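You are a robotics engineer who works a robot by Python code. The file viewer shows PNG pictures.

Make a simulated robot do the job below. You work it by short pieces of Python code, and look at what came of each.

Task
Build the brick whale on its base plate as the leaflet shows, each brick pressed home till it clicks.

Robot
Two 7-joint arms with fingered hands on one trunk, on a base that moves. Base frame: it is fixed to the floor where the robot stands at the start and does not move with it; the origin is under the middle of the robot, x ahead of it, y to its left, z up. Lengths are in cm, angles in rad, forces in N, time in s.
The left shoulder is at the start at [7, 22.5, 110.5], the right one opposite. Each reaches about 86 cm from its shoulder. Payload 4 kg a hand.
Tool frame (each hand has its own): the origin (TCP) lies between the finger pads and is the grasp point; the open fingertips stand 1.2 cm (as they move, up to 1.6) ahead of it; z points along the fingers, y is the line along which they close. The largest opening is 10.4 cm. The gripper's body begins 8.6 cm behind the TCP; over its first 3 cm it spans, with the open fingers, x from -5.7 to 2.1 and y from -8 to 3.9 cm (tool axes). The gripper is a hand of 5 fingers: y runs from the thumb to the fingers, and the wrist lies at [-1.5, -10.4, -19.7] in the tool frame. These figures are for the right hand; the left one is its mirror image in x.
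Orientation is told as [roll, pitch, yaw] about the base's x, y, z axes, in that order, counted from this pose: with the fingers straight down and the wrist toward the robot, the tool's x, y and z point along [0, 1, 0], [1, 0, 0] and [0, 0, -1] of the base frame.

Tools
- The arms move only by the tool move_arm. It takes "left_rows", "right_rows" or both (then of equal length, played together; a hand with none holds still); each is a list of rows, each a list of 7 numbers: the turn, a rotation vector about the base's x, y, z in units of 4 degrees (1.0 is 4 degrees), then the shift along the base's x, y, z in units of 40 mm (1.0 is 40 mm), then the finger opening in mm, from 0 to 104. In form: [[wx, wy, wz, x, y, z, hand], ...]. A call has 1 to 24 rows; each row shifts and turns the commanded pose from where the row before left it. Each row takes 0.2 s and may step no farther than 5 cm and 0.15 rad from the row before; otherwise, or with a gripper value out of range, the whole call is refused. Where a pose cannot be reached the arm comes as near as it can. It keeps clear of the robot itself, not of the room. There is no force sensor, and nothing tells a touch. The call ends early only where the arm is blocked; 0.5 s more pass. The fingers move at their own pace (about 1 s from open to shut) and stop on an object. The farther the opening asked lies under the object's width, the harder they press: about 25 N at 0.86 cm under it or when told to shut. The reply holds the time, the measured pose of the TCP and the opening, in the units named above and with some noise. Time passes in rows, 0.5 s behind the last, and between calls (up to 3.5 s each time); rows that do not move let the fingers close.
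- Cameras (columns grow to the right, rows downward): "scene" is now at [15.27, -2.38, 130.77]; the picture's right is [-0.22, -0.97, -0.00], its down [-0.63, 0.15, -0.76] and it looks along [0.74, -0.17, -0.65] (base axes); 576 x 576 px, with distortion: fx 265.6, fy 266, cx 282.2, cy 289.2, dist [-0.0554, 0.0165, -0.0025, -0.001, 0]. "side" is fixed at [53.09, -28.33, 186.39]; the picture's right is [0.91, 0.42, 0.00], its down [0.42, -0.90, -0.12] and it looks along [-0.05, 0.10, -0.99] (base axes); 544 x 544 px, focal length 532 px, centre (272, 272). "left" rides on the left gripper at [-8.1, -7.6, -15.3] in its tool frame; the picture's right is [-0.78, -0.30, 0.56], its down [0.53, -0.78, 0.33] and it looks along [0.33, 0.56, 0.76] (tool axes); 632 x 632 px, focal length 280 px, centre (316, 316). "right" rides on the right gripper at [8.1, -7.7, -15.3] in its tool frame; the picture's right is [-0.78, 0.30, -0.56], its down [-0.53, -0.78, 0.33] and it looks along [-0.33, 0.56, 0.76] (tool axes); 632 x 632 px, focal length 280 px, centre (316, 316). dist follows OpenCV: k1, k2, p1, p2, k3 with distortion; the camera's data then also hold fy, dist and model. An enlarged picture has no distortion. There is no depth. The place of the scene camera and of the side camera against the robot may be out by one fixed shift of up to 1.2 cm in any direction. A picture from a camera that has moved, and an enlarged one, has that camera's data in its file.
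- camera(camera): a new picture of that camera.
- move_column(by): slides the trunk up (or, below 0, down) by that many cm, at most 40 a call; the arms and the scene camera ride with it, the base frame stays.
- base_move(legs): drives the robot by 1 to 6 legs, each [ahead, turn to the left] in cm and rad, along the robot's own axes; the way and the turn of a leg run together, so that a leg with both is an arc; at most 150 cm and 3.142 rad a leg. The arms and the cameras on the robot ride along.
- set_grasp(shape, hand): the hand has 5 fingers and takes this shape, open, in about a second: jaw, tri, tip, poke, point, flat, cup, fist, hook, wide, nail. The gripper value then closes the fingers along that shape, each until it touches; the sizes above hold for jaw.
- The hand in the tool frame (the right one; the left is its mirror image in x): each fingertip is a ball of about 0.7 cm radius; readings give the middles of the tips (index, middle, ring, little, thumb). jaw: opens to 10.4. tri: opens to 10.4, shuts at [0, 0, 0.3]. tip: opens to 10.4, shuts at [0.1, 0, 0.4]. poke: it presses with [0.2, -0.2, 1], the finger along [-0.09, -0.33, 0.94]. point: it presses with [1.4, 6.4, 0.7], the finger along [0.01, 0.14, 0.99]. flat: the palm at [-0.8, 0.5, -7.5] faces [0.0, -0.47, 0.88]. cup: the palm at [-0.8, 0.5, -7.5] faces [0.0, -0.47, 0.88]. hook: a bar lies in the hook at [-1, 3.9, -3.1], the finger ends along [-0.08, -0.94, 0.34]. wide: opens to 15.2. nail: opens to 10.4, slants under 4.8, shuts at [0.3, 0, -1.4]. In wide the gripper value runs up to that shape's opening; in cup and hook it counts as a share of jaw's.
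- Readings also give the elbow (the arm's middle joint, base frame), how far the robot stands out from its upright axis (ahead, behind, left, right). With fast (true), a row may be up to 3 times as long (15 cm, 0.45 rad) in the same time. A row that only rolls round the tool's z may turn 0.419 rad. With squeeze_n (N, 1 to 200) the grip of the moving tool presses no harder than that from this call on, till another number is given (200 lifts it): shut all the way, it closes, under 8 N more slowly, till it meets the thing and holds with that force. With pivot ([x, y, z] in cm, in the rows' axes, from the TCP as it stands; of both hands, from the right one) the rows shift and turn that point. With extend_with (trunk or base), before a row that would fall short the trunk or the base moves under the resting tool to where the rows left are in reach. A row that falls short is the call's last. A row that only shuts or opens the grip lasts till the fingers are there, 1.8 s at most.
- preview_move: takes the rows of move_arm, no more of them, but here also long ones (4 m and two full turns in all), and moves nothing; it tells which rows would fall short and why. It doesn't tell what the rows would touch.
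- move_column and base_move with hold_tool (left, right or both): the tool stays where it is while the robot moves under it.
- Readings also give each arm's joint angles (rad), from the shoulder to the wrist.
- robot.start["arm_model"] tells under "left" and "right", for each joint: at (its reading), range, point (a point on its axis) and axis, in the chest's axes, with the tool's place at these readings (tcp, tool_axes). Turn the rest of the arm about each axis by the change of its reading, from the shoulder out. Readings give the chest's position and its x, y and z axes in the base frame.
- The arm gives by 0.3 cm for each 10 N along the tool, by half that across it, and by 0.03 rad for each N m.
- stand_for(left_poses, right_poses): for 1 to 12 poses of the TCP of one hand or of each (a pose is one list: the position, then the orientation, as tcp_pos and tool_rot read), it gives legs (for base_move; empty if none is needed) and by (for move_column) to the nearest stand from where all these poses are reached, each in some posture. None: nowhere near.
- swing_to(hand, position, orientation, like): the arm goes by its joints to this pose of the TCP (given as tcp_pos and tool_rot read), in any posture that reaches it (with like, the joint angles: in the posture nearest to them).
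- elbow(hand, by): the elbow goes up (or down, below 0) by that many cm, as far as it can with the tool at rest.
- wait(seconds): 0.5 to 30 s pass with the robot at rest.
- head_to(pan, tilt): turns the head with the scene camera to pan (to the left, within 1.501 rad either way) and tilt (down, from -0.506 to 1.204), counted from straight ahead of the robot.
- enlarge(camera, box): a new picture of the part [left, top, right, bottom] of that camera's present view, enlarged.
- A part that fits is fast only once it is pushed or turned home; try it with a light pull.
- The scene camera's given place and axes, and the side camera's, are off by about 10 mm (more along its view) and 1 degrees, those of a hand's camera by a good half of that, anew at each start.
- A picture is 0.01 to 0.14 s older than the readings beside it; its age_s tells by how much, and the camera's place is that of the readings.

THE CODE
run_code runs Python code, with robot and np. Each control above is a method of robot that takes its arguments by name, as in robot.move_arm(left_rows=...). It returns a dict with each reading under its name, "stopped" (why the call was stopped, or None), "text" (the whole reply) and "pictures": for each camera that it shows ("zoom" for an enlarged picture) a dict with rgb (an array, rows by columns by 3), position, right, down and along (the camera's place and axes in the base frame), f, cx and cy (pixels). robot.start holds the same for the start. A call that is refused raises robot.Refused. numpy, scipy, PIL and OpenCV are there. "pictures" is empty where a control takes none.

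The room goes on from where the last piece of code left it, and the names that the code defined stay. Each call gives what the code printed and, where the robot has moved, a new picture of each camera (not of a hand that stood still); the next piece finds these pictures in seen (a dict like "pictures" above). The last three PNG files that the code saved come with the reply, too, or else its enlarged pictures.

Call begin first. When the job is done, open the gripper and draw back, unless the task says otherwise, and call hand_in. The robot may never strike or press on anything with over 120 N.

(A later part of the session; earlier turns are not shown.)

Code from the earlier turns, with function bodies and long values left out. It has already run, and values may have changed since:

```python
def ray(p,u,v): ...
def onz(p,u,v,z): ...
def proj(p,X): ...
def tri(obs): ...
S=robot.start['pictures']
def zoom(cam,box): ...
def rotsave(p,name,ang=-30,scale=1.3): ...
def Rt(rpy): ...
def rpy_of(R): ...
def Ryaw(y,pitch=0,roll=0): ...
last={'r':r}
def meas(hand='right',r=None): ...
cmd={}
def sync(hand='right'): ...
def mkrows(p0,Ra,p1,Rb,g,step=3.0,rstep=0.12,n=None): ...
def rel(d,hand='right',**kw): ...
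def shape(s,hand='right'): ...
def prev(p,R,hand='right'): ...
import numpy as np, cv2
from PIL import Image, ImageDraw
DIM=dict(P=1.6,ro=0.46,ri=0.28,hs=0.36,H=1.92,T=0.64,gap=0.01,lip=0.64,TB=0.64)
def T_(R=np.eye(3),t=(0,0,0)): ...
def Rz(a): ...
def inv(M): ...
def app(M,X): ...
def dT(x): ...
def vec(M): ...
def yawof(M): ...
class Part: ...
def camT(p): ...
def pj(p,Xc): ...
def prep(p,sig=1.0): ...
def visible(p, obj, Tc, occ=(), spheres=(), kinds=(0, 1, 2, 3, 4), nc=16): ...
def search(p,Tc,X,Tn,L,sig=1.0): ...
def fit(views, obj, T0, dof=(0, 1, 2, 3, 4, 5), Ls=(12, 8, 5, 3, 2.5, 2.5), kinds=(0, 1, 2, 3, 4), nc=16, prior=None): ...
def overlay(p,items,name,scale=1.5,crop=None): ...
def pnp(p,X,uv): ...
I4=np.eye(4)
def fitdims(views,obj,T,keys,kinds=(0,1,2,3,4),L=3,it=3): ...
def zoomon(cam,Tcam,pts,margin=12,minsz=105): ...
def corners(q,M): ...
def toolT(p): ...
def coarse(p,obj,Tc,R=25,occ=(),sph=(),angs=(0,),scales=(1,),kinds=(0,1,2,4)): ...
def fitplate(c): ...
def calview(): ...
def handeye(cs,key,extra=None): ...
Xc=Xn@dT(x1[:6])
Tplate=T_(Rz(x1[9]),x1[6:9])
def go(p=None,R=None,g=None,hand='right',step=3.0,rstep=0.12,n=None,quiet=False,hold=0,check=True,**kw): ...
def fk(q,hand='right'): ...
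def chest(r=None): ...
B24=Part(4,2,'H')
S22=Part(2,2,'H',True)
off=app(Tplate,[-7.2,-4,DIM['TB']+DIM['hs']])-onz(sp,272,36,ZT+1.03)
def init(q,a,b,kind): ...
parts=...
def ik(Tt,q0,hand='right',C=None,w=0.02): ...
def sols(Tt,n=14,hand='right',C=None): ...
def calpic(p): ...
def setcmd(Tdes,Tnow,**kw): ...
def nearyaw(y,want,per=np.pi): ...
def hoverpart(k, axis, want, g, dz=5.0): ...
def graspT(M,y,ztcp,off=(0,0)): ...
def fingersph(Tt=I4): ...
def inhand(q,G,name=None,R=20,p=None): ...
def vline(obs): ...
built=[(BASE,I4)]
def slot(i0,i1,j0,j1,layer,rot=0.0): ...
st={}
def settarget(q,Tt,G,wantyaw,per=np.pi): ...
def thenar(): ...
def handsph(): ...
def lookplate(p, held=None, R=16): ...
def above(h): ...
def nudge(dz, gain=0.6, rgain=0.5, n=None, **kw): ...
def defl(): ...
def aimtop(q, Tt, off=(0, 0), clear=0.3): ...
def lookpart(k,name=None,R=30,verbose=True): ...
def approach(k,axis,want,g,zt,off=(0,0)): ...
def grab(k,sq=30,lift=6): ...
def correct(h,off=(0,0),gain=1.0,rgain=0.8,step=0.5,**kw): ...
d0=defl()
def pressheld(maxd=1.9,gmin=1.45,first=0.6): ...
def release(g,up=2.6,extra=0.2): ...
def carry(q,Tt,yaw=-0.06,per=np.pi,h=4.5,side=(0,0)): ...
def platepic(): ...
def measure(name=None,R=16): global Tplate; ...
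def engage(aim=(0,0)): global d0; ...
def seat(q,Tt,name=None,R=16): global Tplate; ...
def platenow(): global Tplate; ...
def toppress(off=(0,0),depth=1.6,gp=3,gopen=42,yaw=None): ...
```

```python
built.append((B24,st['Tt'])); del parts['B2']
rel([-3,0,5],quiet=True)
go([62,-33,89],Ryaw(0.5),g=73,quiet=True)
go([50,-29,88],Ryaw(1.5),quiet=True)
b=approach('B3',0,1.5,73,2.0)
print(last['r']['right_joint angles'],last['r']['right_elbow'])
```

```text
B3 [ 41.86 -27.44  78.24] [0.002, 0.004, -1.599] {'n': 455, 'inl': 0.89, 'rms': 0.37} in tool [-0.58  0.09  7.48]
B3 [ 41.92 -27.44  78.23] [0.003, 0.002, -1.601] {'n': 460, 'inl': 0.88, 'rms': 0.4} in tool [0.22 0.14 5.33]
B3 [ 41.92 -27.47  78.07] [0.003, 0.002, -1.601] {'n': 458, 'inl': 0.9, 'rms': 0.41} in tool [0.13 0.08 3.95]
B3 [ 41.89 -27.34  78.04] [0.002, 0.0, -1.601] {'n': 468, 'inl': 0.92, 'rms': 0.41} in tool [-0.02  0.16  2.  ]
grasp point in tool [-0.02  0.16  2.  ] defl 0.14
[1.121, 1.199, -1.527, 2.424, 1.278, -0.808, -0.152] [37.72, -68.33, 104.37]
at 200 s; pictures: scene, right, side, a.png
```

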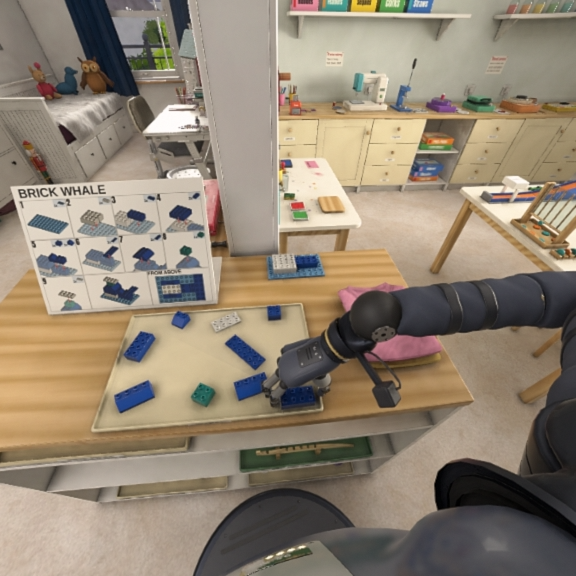

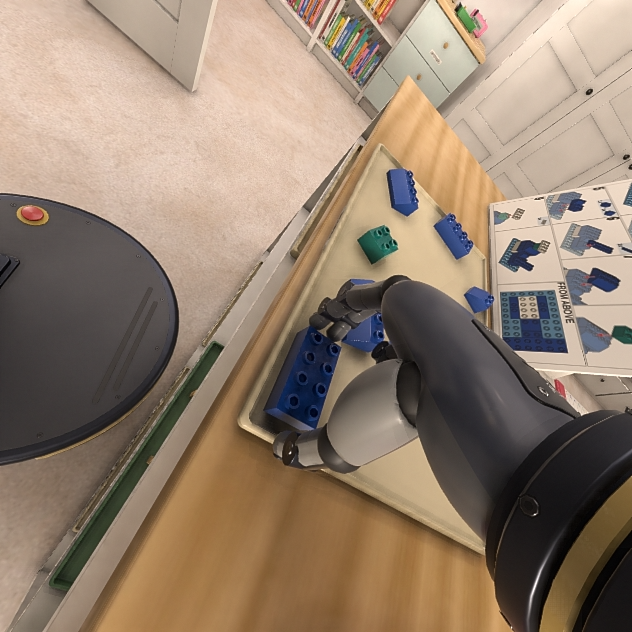

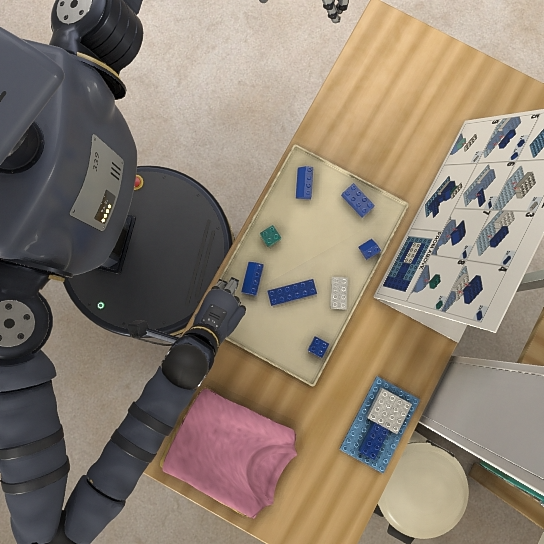

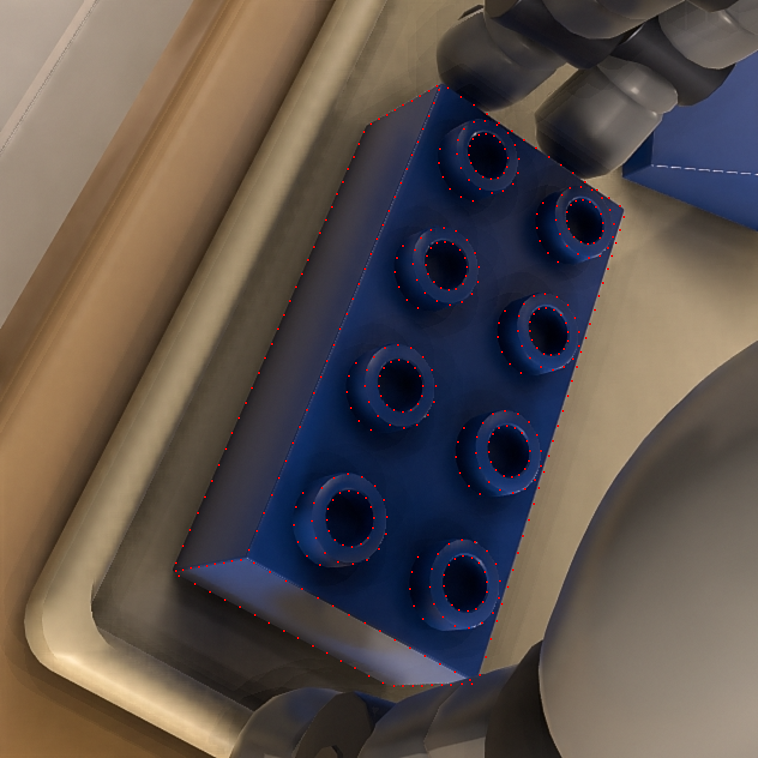

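```python
rel([0,0.1,0],quiet=True)
grab('B3',lift=8)
go([52,-30,89],Ryaw(1.2),quiet=True)
go([62,-33,89],Ryaw(-0.06),quiet=True)
st['G']=inhand(B24,st['G'])
def knuckles(name='a.png'):
    mp,mR=meas(); uv=proj(seen['side'],mp-off)[0]
    sp2=zoom('side',[uv[0]-45,uv[1]-45,uv[0]+55,uv[1]+55]); Ws=inv(T_(t=off)@camT(sp2))
    im=Image.fromarray(sp2['rgb']).resize((1000,1000)); d=ImageDraw.Draw(im)
    for yy in(4,5,6,7,8):
        uv=pj(sp2,app(Ws@T_(mR,mp),[[-4,yy,-4],[2,yy,-4]]))*1000/544; d.line([tuple(x) for x in uv],fill='red'); d.text(tuple(uv[1]),str(yy),fill='yellow')
    im.save(name)
knuckles()
```

```text
w 5.93 [[0.89, 3.65, 0.41], [-0.87, 3.59, 0.33], [0.0, -3.79, 0.27]]
in hand [ 0.04 -0.16  1.78] up axis (mrad) [ 8. -7.] yaw -1.5575 {'n': 428, 'inl': 0.86, 'rms': 0.37}
w 5.16
in hand [ 0.04 -0.16  1.8 ] up axis (mrad) [ 5. -1.] yaw -1.5577 {'n': 428, 'inl': 0.86, 'rms': 0.38}
at 208 s; pictures: scene, right, side, b.png, a.png
```

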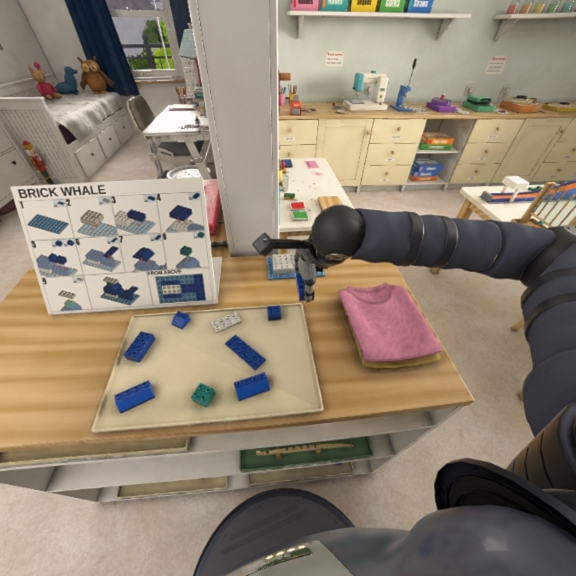

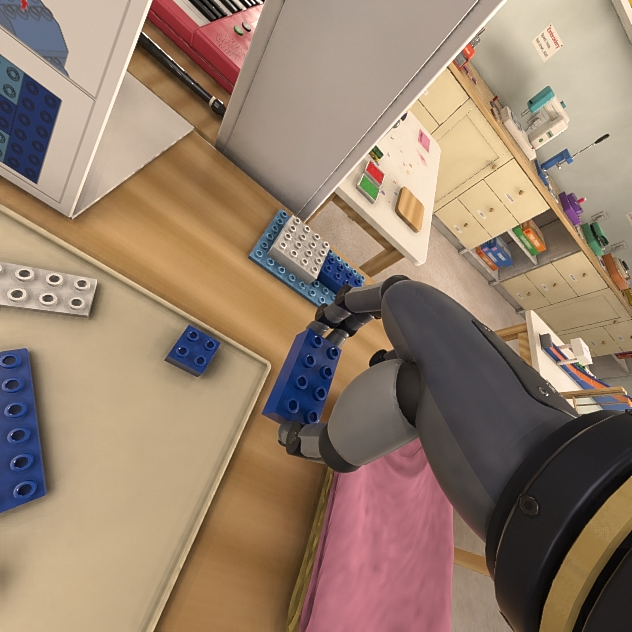

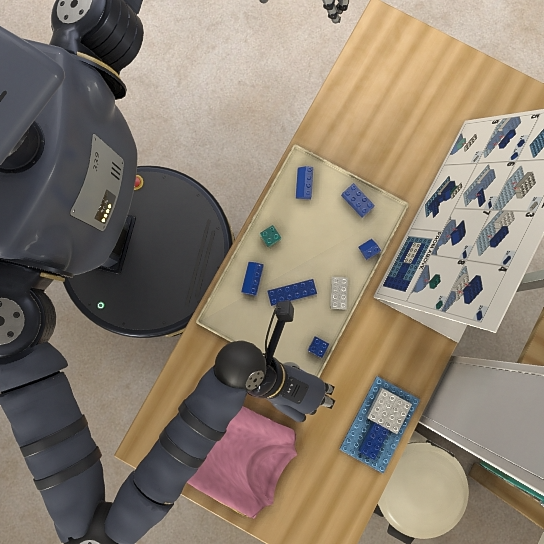

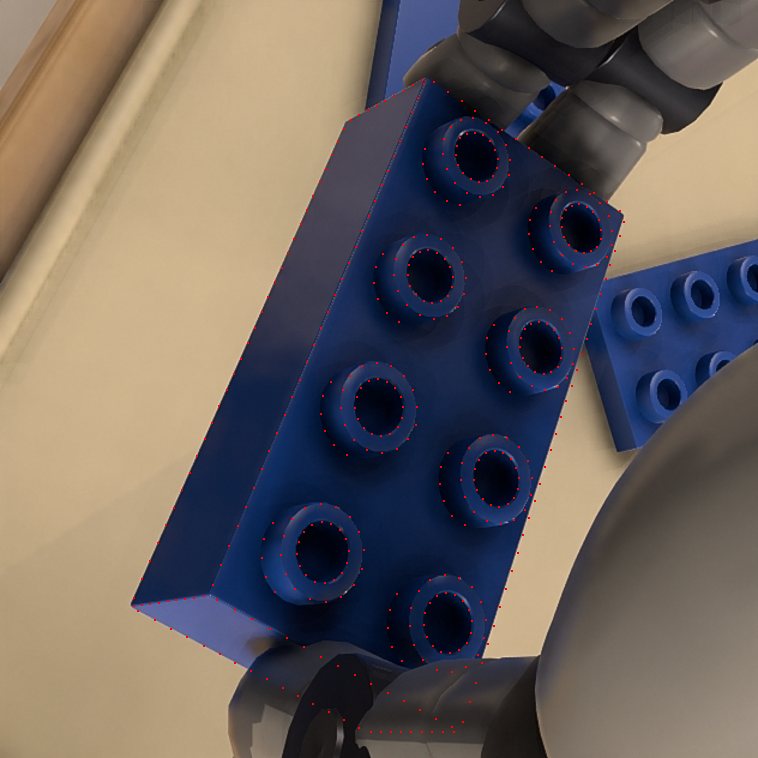

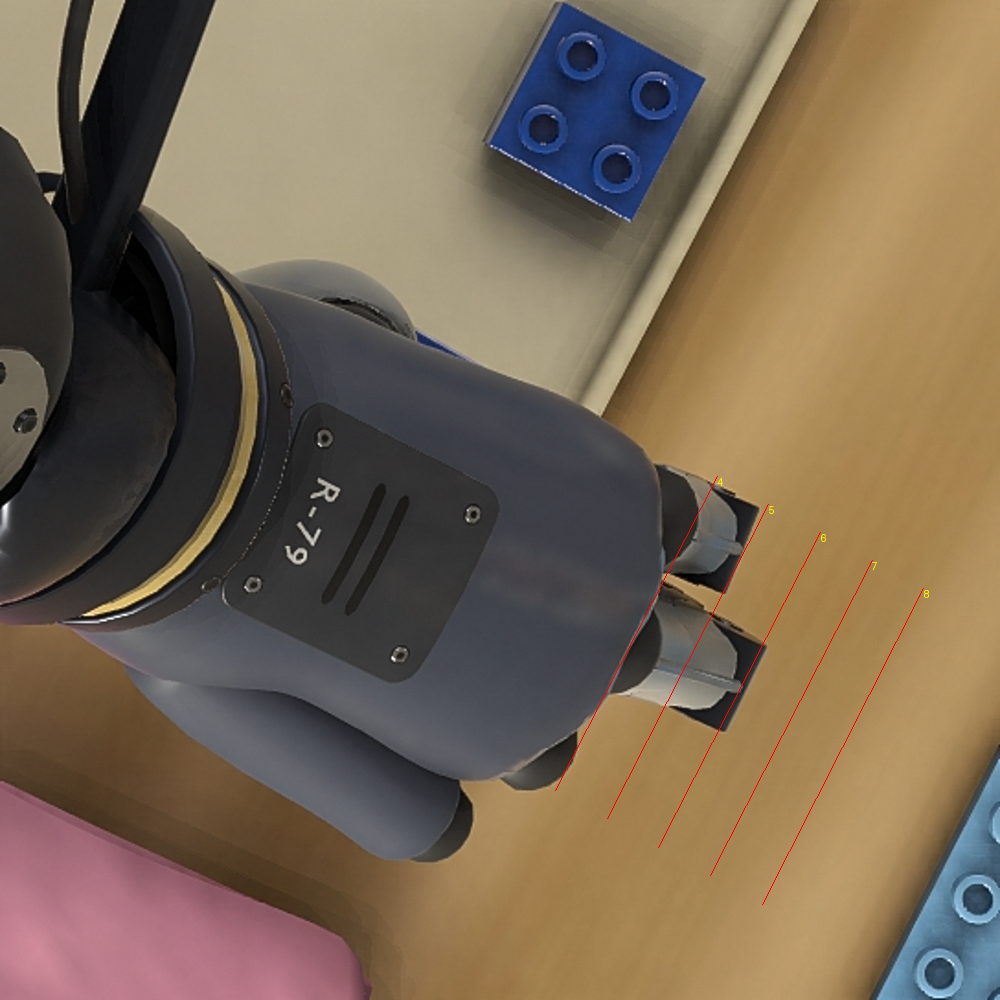

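```python
carry(B24,slot(3,4,1,4,1,np.pi/2),h=3.5,side=(0,-0.3))
correct(1.5,(0,0)); measure()
correct(0.7,(0,0)); measure('b.png')
engage(); pressheld(maxd=1.7)
```

```text
in hand [ 0.04 -0.16  1.8 ] up axis (mrad) [ 5. -1.] yaw -1.5577 {'n': 428, 'inl': 0.86, 'rms': 0.39}
tool yaw -0.043
off [0.178, -0.431, 3.573] rot [-5. -3.  5.] | G [ 0.04 -0.16  1.8 ] | plate [ 80.28 -34.78  77.92] -1.628 | 0.85 0.91 429
off [-0.021, -0.079, 1.621] rot [ 5. -3. -5.] | G [ 0.05 -0.16  1.8 ] | plate [ 80.38 -34.84  77.93] -1.628 | 0.81 0.88 429
off [-0.077, 0.029, 0.705] rot [-3.  8. -4.] | G [ 0.05 -0.16  1.79] | plate [ 80.23 -34.94  78.  ] -1.627 | 0.83 0.89 429
off [0.048, 0.026, 0.505] rot [-1. -1.  2.] | G [ 0.05 -0.16  1.8 ] | plate [ 80.31 -34.92  77.8 ] -1.625 | 0.83 0.9 429
off [0.025, -0.037, 0.376] rot [1. 1. 5.] | G [ 0.06 -0.16  1.78] | plate [ 80.22 -34.81  77.94] -1.628 | 0.82 0.86 428
off [0.028, 0.016, 0.324] rot [ 0. -3.  1.] | G [ 0.05 -0.16  1.77] | plate [ 80.17 -34.82  77.98] -1.623 | 0.83 0.88 429
off [0.029, 0.015, 0.293] rot [ 2. -6.  1.] | G [ 0.   -0.17  1.72] | plate [ 80.06 -34.84  77.93] -1.624 | 0.82 0.88 425
   defl 0.76
off [0.024, 0.014, 0.28] rot [  2. -10.   1.] | G [-0.02 -0.18  1.69] | plate [ 80.04 -34.84  77.96] -1.625 | 0.82 0.88 424
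   defl 0.99
off [0.021, 0.01, 0.273] rot [  3. -13.   1.] | G [-0.03 -0.19  1.67] | plate [ 80.23 -34.82  77.82] -1.624 | 0.83 0.89 424
   defl 1.2
off [0.023, 0.007, 0.001] rot [ 3. -6.  0.] | G [-0.02 -0.22  1.65] | plate [ 80.11 -34.87  77.9 ] -1.625 | 0.83 0.89 428
   defl 1.22
at 217 s; pictures: scene, right, side, b.png, a.png
```

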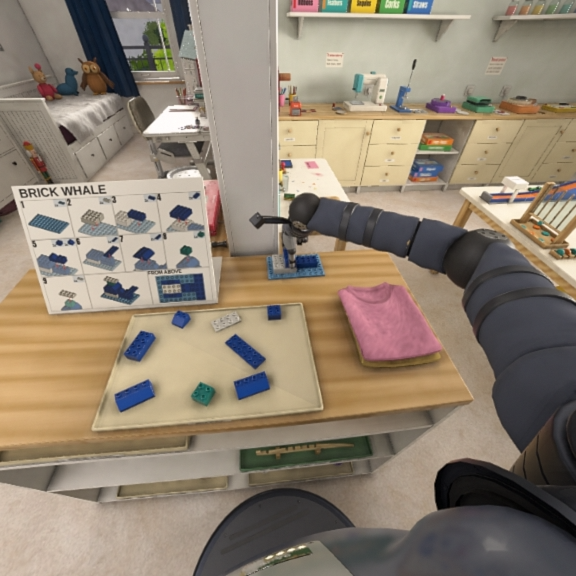

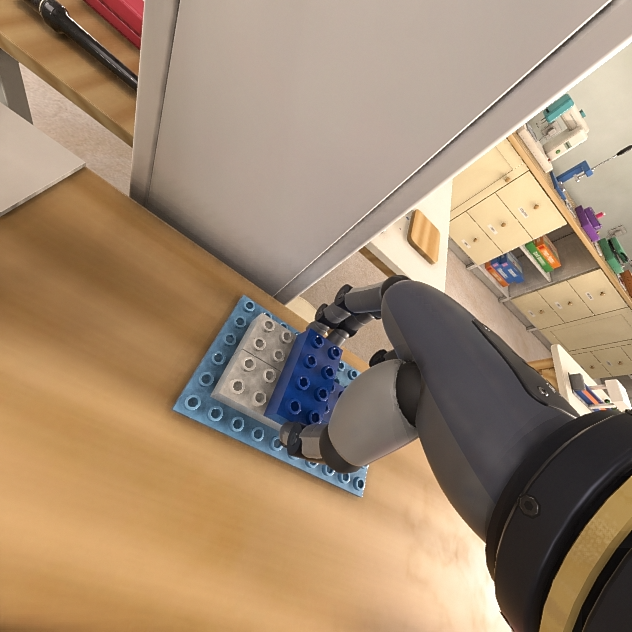

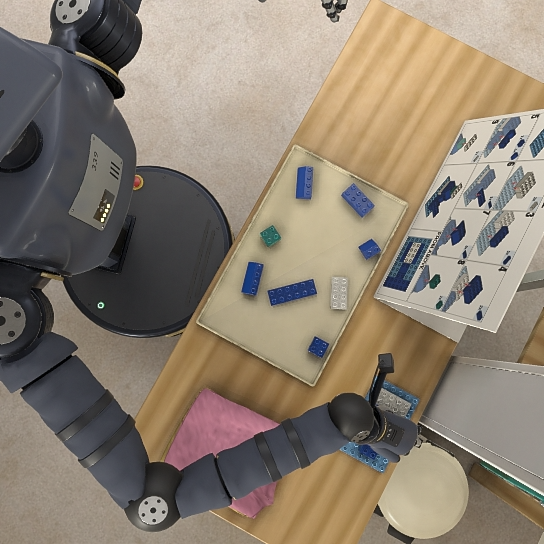

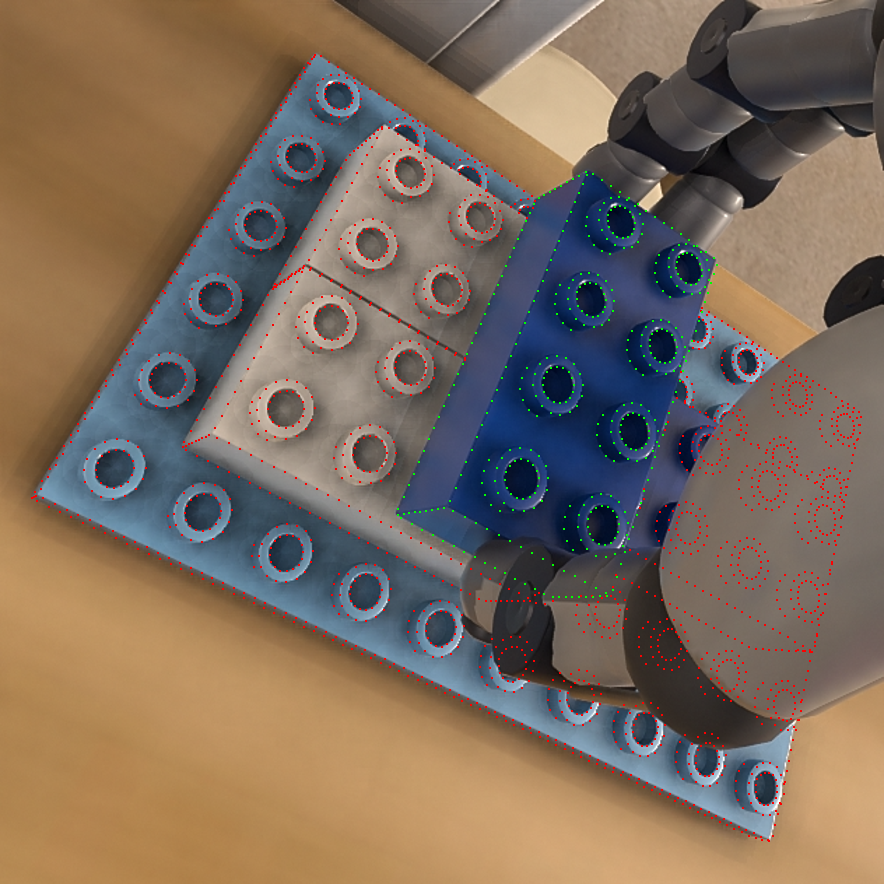

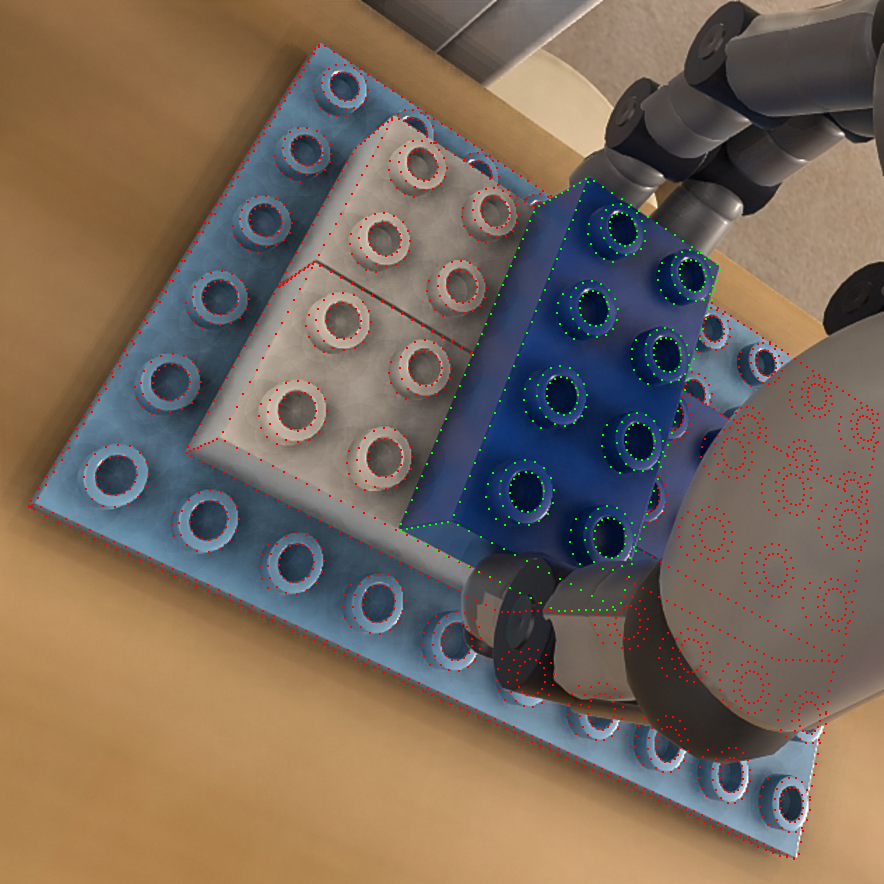

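```python
E=release(72,extra=0.3)
E=toppress(depth=1.5,gopen=50)
built.append((B24,st['Tt'])); del parts['B3']
rel([-4,0,4],quiet=True)
go([62,-30,89],Ryaw(-0.06),g=76,quiet=True)
prev([58,4.4,88],Ryaw(-0.4))
```

```text
SEAT [0.022, 0.014, -0.021] rot [ 4. -2.  1.] | plate [ 80.18 -34.78  77.84] -1.623 | 0.83 0.94 440
pressed at [-0.12  0.17  3.47] defl 1.72
SEAT [0.024, 0.016, -0.023] rot [ 4. -3.  1.] | plate [ 80.09 -34.76  77.91] -1.62 | 0.85 0.92 386
every row is in reach
right fingertips at the last pose, as now bent (base frame): [[62.4, 3.4, 87.8], [61.7, 1.8, 87.8], [56.3, 2.3, 93.8], [55.8, 1.4, 94.4], [53.7, 6.2, 87.9]]
at 233 s; pictures: scene, right, side, a.png
```

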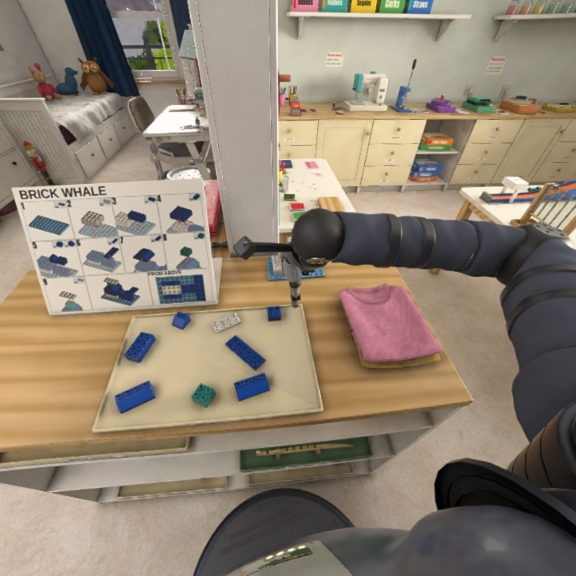

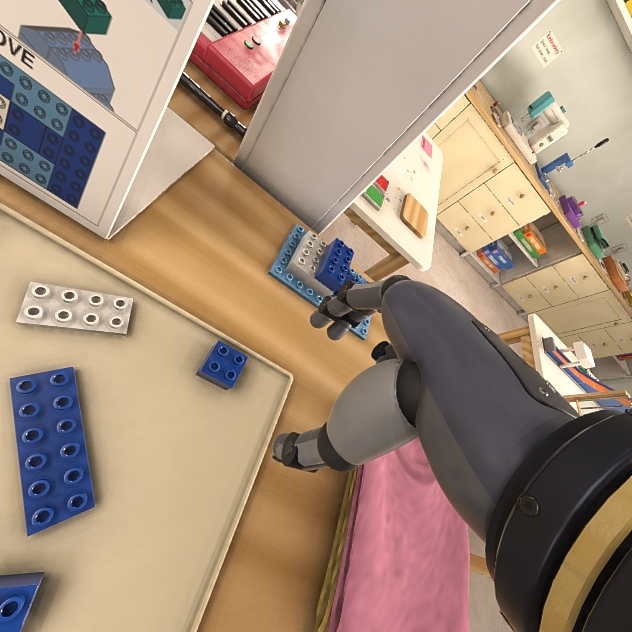

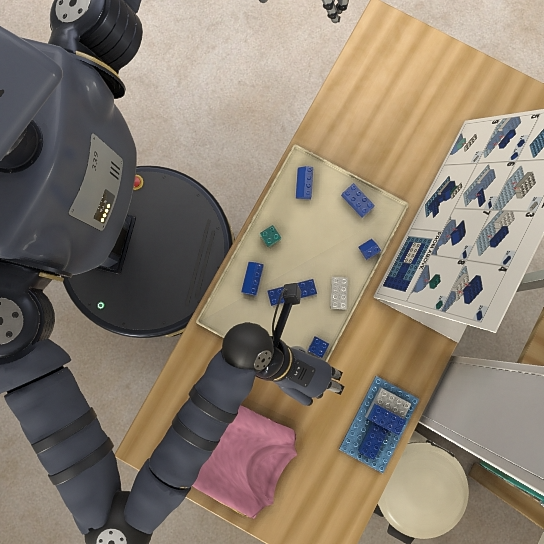

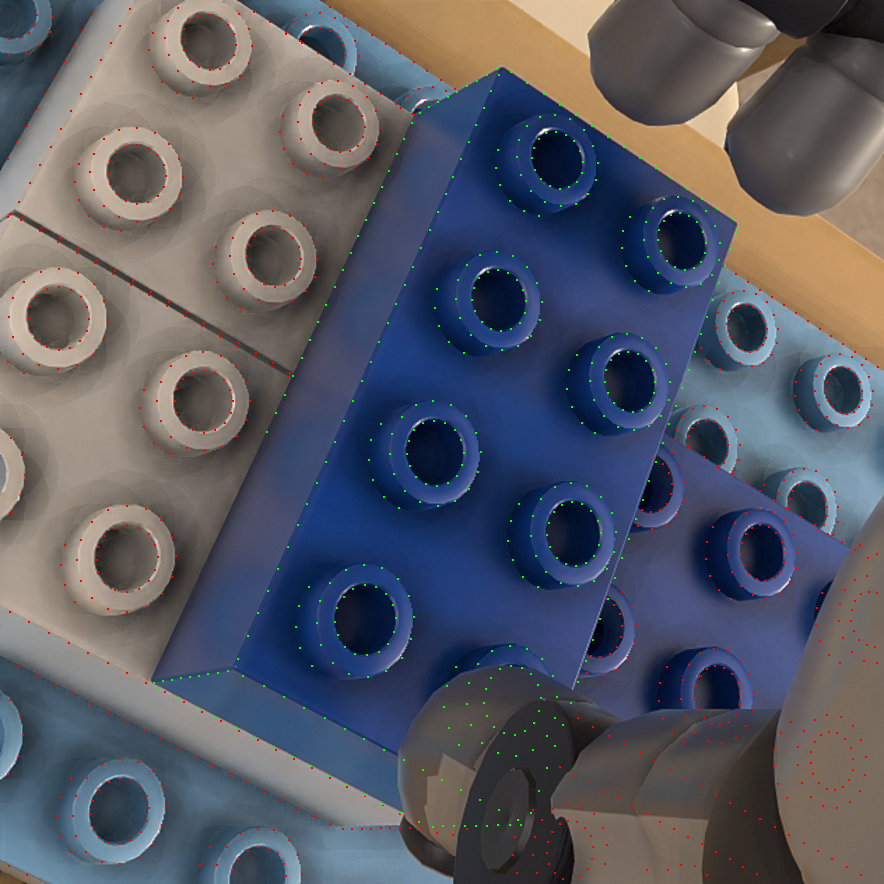

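```python
sync('left'); go(cmd['left']['p']+[-4,10,0],hand='left')
go([56,-12,89],Ryaw(-0.3),quiet=True)
b=approach('B1',0,-0.4,75,1.85,off=(0,0.12))
print(last['r']['right_joint angles'],last['r']['right_elbow'])
```

```text
left cmd [ 32.18  30.66 107.38] err [ 0.02 -0.16 -0.18] rerr [0. 0. 0.] w 10.39
B1 [58.14  4.16 78.31] [-0.002, 0.0, -0.398] {'n': 465, 'inl': 0.96, 'rms': 0.35} in tool [-0.23  0.61  7.56]
B1 [58.23  4.06 78.31] [-0.006, 0.0, -0.399] {'n': 447, 'inl': 0.94, 'rms': 0.32} in tool [-0.13 -0.17  5.22]
B1 [58.15  3.85 78.23] [-0.007, 0.0, -0.4] {'n': 455, 'inl': 0.93, 'rms': 0.34} in tool [-0.14  0.    4.1 ]
B1 [58.13  4.08 78.38] [-0.009, -0.001, -0.397] {'n': 454, 'inl': 0.91, 'rms': 0.37} in tool [-0.2   0.02  1.84]
grasp point in tool [-0.08  0.02  1.84] defl 0.39
[1.379, -0.312, -1.66, 1.073, 0.831, -1.73, 1.974] [46.92, -23.55, 103.42]
at 243 s; pictures: scene, right, left, side, a.png
```

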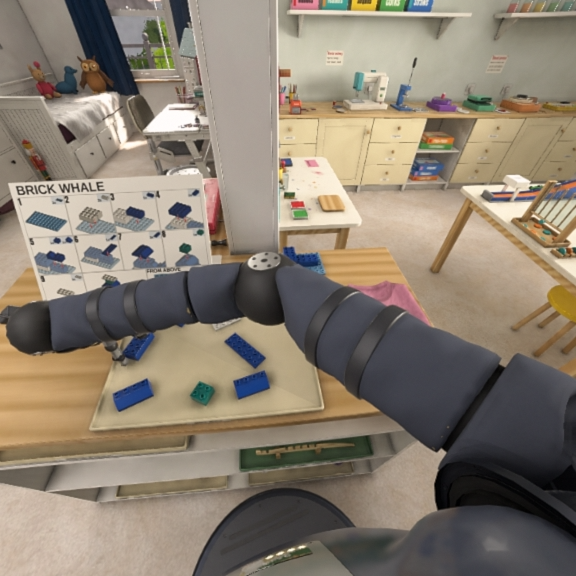

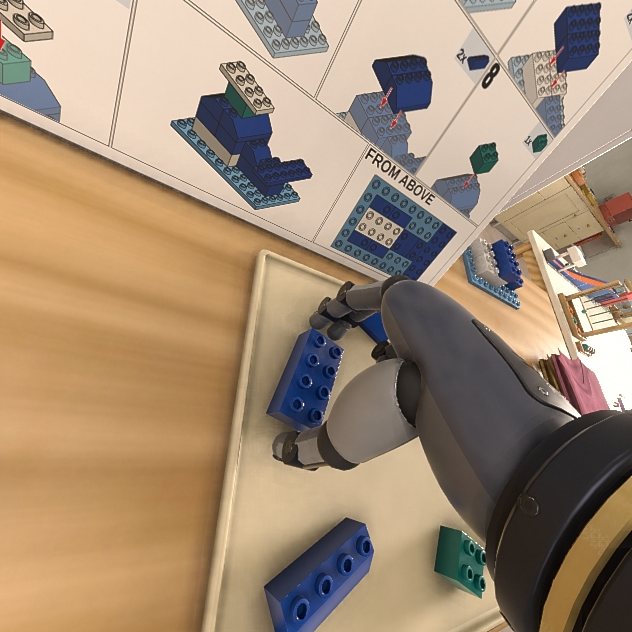

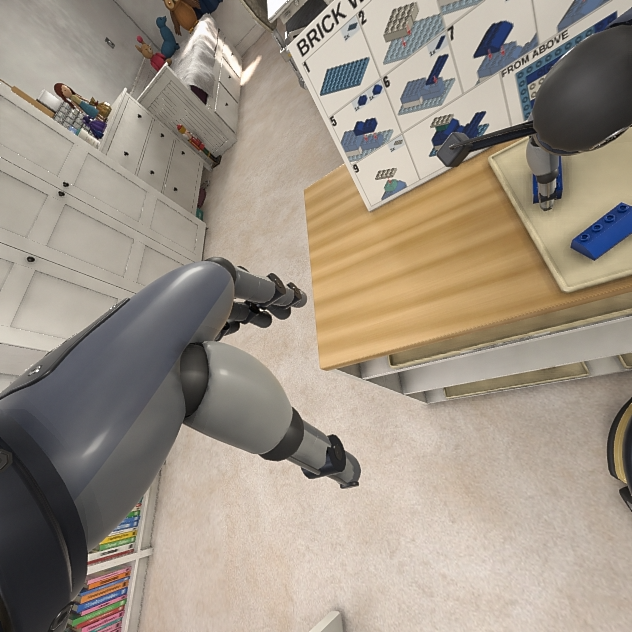

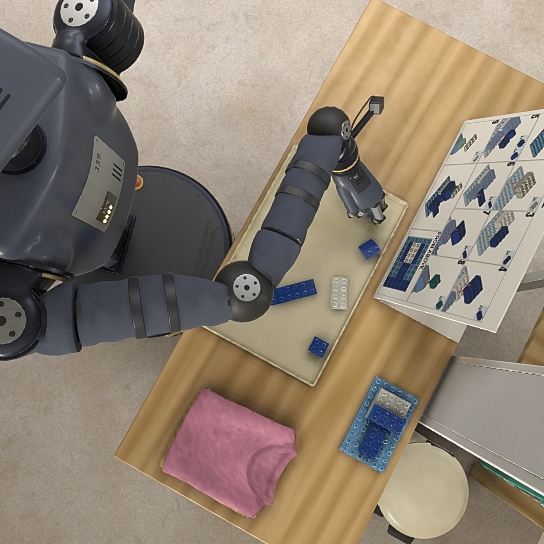

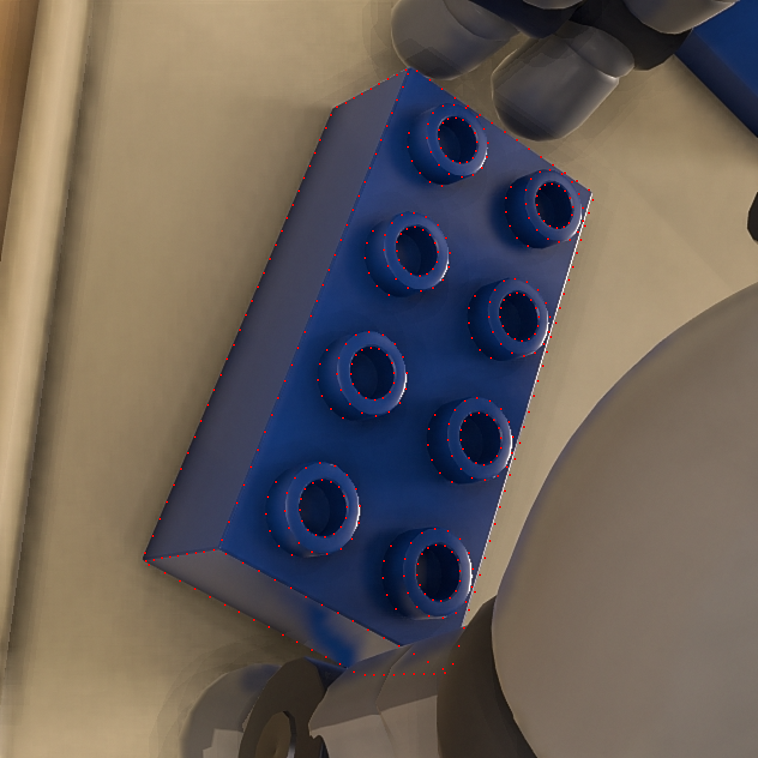

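```python
rel(cmd['right']['R']@np.array([-0.08,0,0]),quiet=True)
grab('B1',lift=8)
go([56,-14,89],Ryaw(-0.2),quiet=True)
carry(B24,slot(1,2,1,4,1,np.pi/2),h=4.0,side=(-0.5,-0.4))
correct(2.7,(-0.35,-0.1)); measure()
correct(1.2,(-0.25,0)); measure()
correct(0.65,(-0.05,0)); measure('a.png');
```

```text
w 6.07 [[0.92, 3.33, 0.47], [-0.94, 3.21, 0.41], [0.04, -4.16, 0.31]]
in hand [-0.02 -0.49  1.74] up axis (mrad) [ 2. -2.] yaw 1.5902 {'n': 428, 'inl': 0.89, 'rms': 0.36}
w 5.62
in hand [-0.01 -0.47  1.74] up axis (mrad) [ 1. -3.] yaw 1.5892 {'n': 431, 'inl': 0.83, 'rms': 0.36}
tool yaw -0.031
off [-0.273, -0.581, 4.014] rot [-2. -6.  1.] | G [-0.01 -0.48  1.74] | plate [ 80.19 -34.86  77.89] -1.622 | 0.83 0.88 426
off [-0.359, -0.184, 2.899] rot [1. 4. 2.] | G [-0.01 -0.47  1.74] | plate [ 80.08 -34.99  77.77] -1.622 | 0.84 0.86 424
off [-0.295, 0.108, 1.13] rot [-1.  1.  2.] | G [-0.01 -0.47  1.73] | plate [ 80.1  -34.75  77.81] -1.622 | 0.85 0.88 424
off [-0.09, 0.033, 0.62] rot [-1.  3.  3.] | G [-0.01 -0.47  1.74] | plate [ 80.11 -34.77  77.76] -1.622 | 0.84 0.88 424
at 258 s; pictures: scene, right, side, b.png, a.png
```

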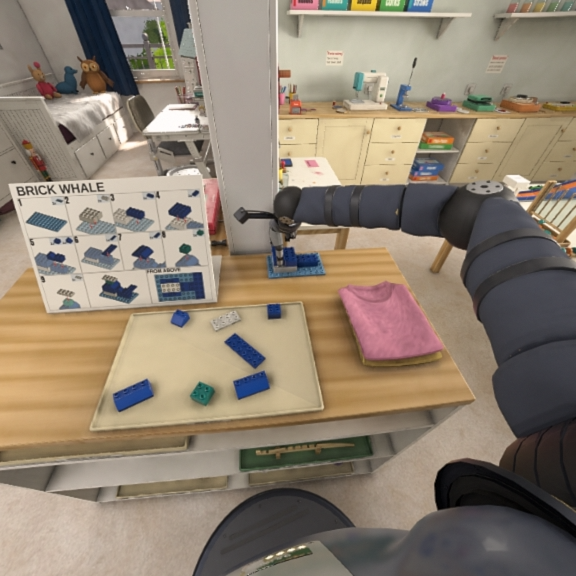

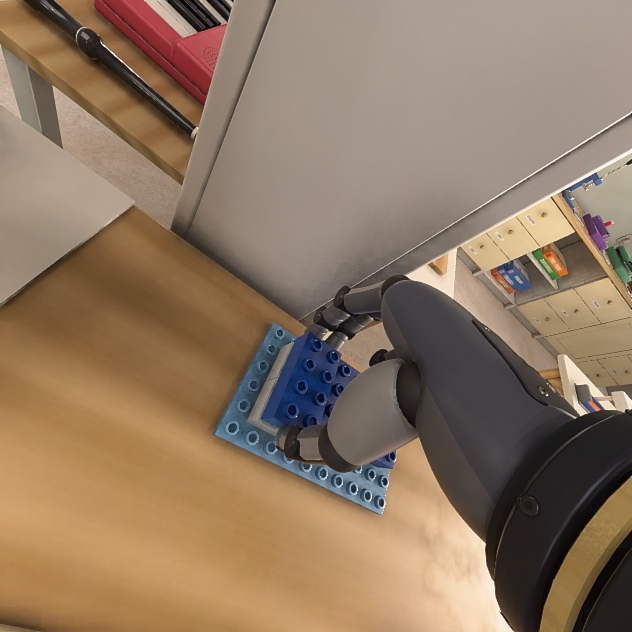

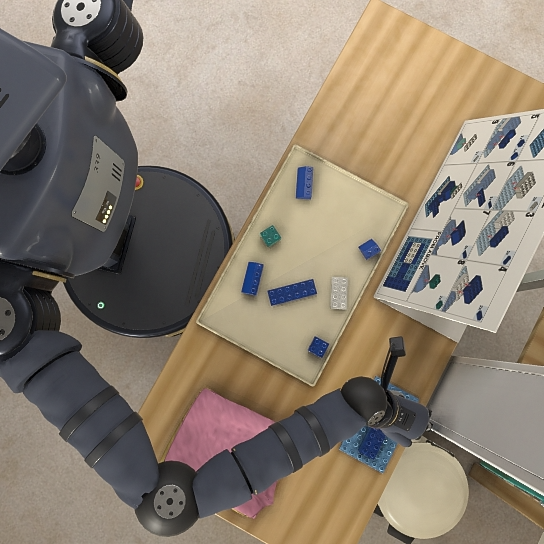

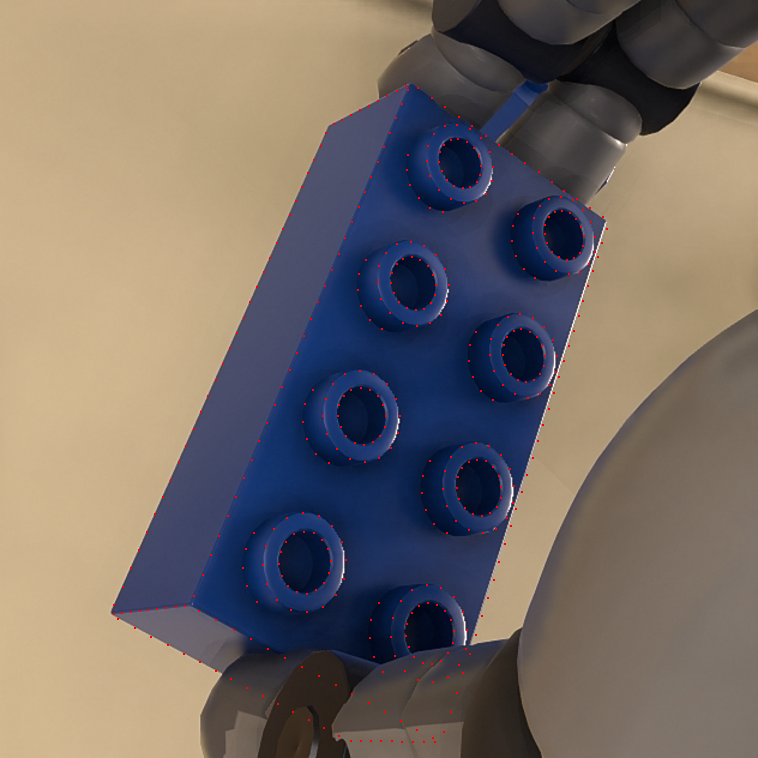

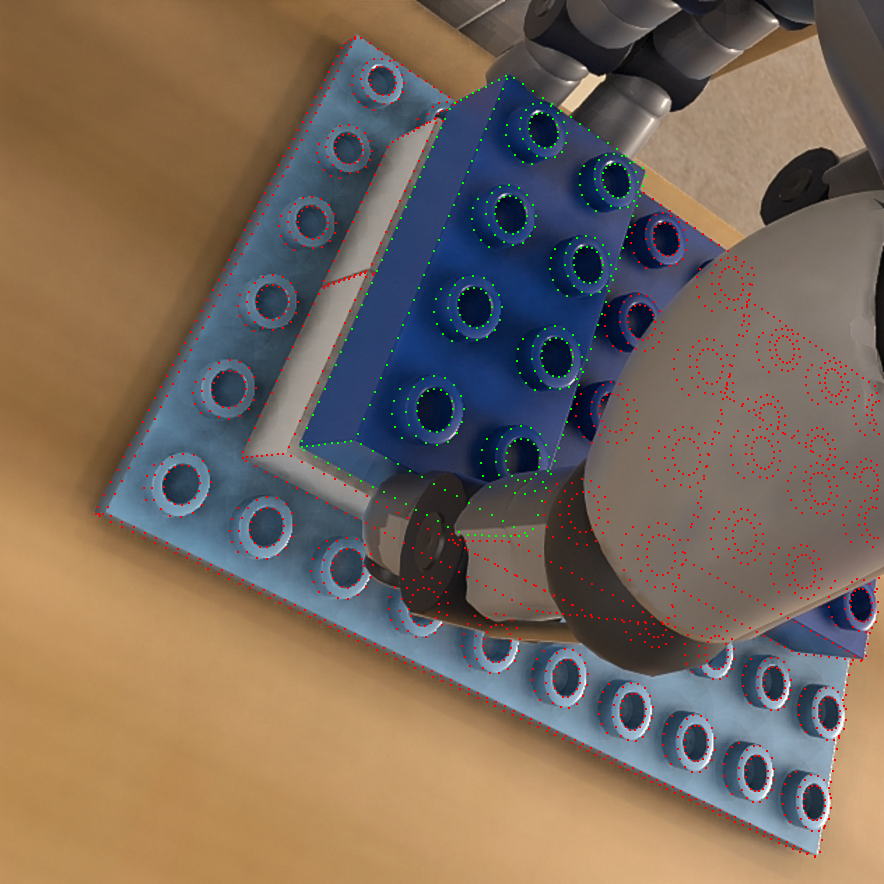

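```python
def release(g,up=2.6,extra=0.2):
    if extra: nudge(extra,gain=0,rgain=0)
    rel([0,0,max(0,defl()-d0-0.1)],step=0.5,quiet=True)
    go(cmd['right']['p']+cmd['right']['R']@np.array([0,0.8*(st['G'][1,3]+0.08),0]),g=g,n=2,hold=2,quiet=True); rel([0,0,up],step=0.8,quiet=True)
    return seat(st['q'],st['Tt'],'a.png')
engage((0.0,0.01)); pressheld(maxd=1.7)
E=release(72,extra=0.2)
E=toppress(depth=1.5,gopen=50)
```

```text
off [0.032, -0.081, 0.412] rot [-2. -6. -7.] | G [-0.01 -0.47  1.74] | plate [ 80.13 -34.79  77.99] -1.621 | 0.84 0.89 424
off [-0.01, 0.087, 0.642] rot [-0.  6.  5.] | G [-0.01 -0.47  1.74] | plate [ 80.05 -34.72  77.92] -1.625 | 0.84 0.88 424
off [-0.034, 0.054, 0.487] rot [-1.  2.  3.] | G [-0.01 -0.47  1.74] | plate [ 80.23 -34.85  77.96] -1.622 | 0.85 0.88 424
off [-0.041, 0.057, 0.384] rot [  0. -13.   2.] | G [-0.03 -0.48  1.72] | plate [ 80.12 -34.86  78.  ] -1.621 | 0.84 0.9 423
off [0.028, 0.02, 0.32] rot [0. 3. 0.] | G [-0.01 -0.48  1.71] | plate [ 80.2  -34.78  78.04] -1.62 | 0.85 0.89 427
off [0.026, 0.019, 0.298] rot [ 2. -6.  1.] | G [-0.05 -0.47  1.68] | plate [ 80.15 -34.74  77.87] -1.618 | 0.85 0.9 422
   defl 0.87
off [0.024, 0.018, 0.29] rot [ 4. -4.  1.] | G [-0.04 -0.47  1.66] | plate [ 80.15 -34.75  77.87] -1.618 | 0.83 0.9 419
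   defl 1.09
off [0.026, 0.02, 0.263] rot [ 4. -4.  1.] | G [-0.05 -0.51  1.62] | plate [ 80.01 -34.81  77.86] -1.618 | 0.84 0.9 420
   defl 1.39
off [0.025, 0.02, 0.254] rot [ 5. -4.  1.] | G [-0.05 -0.52  1.6 ] | plate [ 80.03 -34.78  77.85] -1.619 | 0.84 0.9 422
   defl 1.6
off [0.03, 0.023, 0.06] rot [  9. -11.   1.] | G [-0.07 -0.5   1.61] | plate [ 80.2  -34.77  77.91] -1.618 | 0.81 0.9 419
   defl 1.61
off [0.023, 0.019, -0.015] rot [ 2. -5.  1.] | G [-0.07 -0.52  1.56] | plate [ 80.17 -34.78  78.01] -1.618 | 0.82 0.93 414
   defl 1.84
SEAT [0.006, 0.002, -0.013] rot [ 1. -3. -0.] | plate [ 79.85 -34.72  78.09] -1.601 | 0.68 0.91 408
pressed at [-0.09  0.14  3.45] defl 1.67
SEAT [-0.003, -0.007, 0.008] rot [-2. -2. -1.] | plate [ 79.71 -34.67  77.88] -1.601 | 0.87 0.93 366
at 278 s; pictures: scene, right, side, a.png
```

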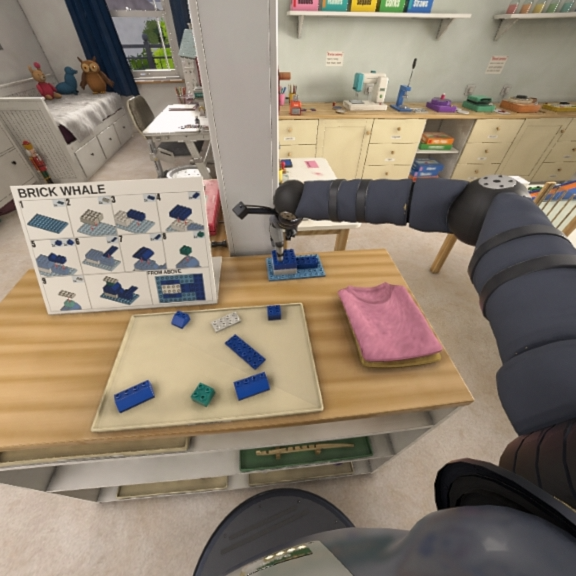

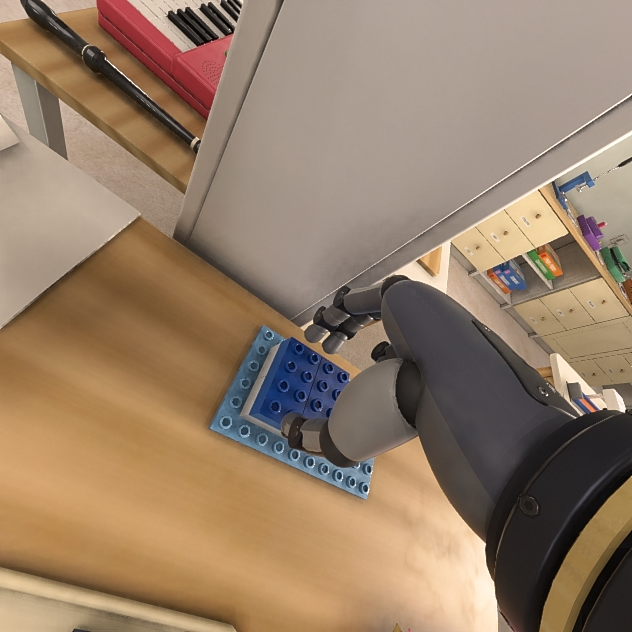

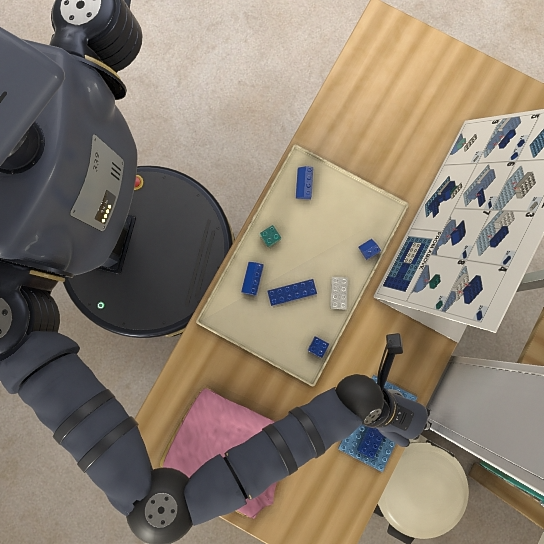

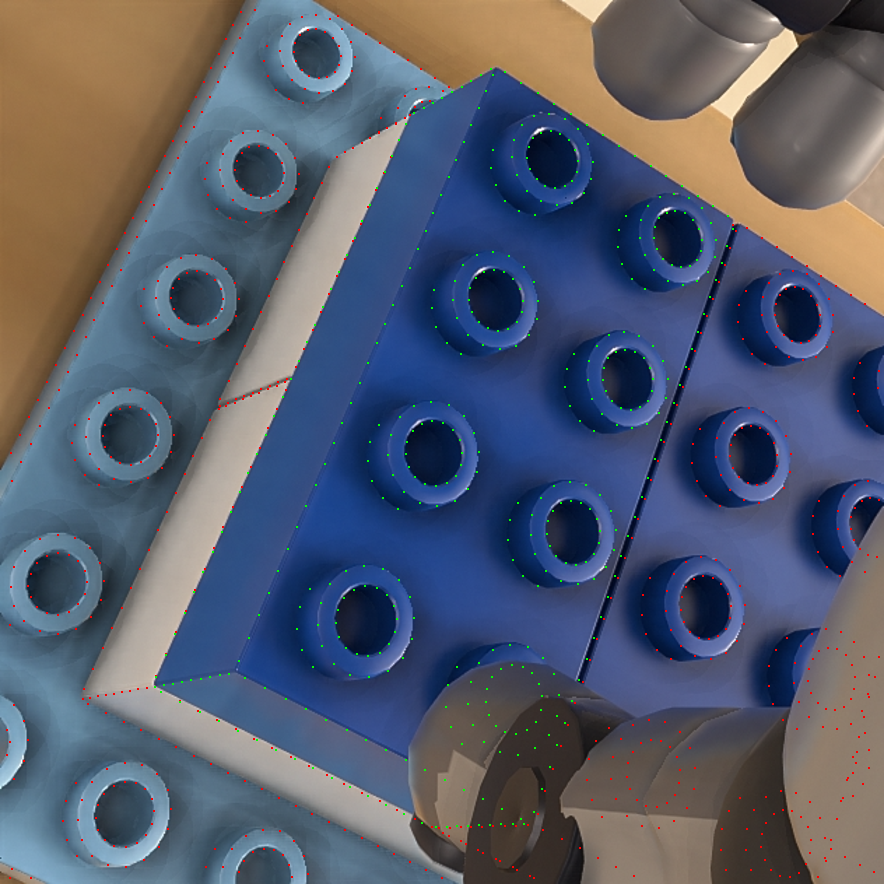

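```python
built.append((B24,st['Tt'])); del parts['B1']
rel([-4,0,4],quiet=True)
go([60,-28,90],Ryaw(0.3),g=45,quiet=True)
tr=tri([(S['left'],373,112),(S['side'],495,333),(S['scene'],269,191)]); br=tri([(S['left'],482,318),(S['side'],375,297),(S['scene'],271,302),(S['right'],183,151)])
print(tr,br, onz(S['side'],466,120,78)+off)
r=shape('tip'); go(g=45,quiet=True)
go([56,-14,89],Ryaw(0.98),quiet=True)
go([60,-5,87],Ryaw(0.98),quiet=True)
def fingersph(Tt=I4):
    f=np.array(last['r']['right_fingertips']); ks=(0,4) if last['r']['right_shape'] in('tip','nail') else (0,1,4)
    S_=[(app(Tt,f[k]),0.85) for k in ks]
    for d,rr in(([0,-0.5,-1.2],1.0),([0,-0.8,-2.4],1.0),([0,-1.0,-3.6],1.0)): S_.append((app(Tt,f[4]+d),rr))
    for k in ks[:-1]: S_.append((app(Tt,f[k]+[0,0.5,-1.2]),1.0))
    return S_
p,W,M=lookpart('s','a.png')
D0=dict(DIM); fitdims([(p,W,[],[])],[(S22,I4)],M,['lip'],L=8,it=3); DIM.update(D0)
```

```text
(array([ 83.85, -14.06, 104.95]), [0.54, 0.03, 0.53]) (array([ 69.22, -12.35,  78.1 ]), [0.22, 0.48, 1.07, 0.51]) [71.83 30.52 78.  ]
s [64.4  -4.07 78.23] [-0.006, -0.003, 2.567] {'n': 200, 'inl': 0.97, 'rms': 0.4} in tool [-3.17  3.38  8.8 ]
{'lip': 0.728}
{'lip': 0.728}
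{'lip': 0.728}
at 286 s; pictures: scene, right, side, a.png
```

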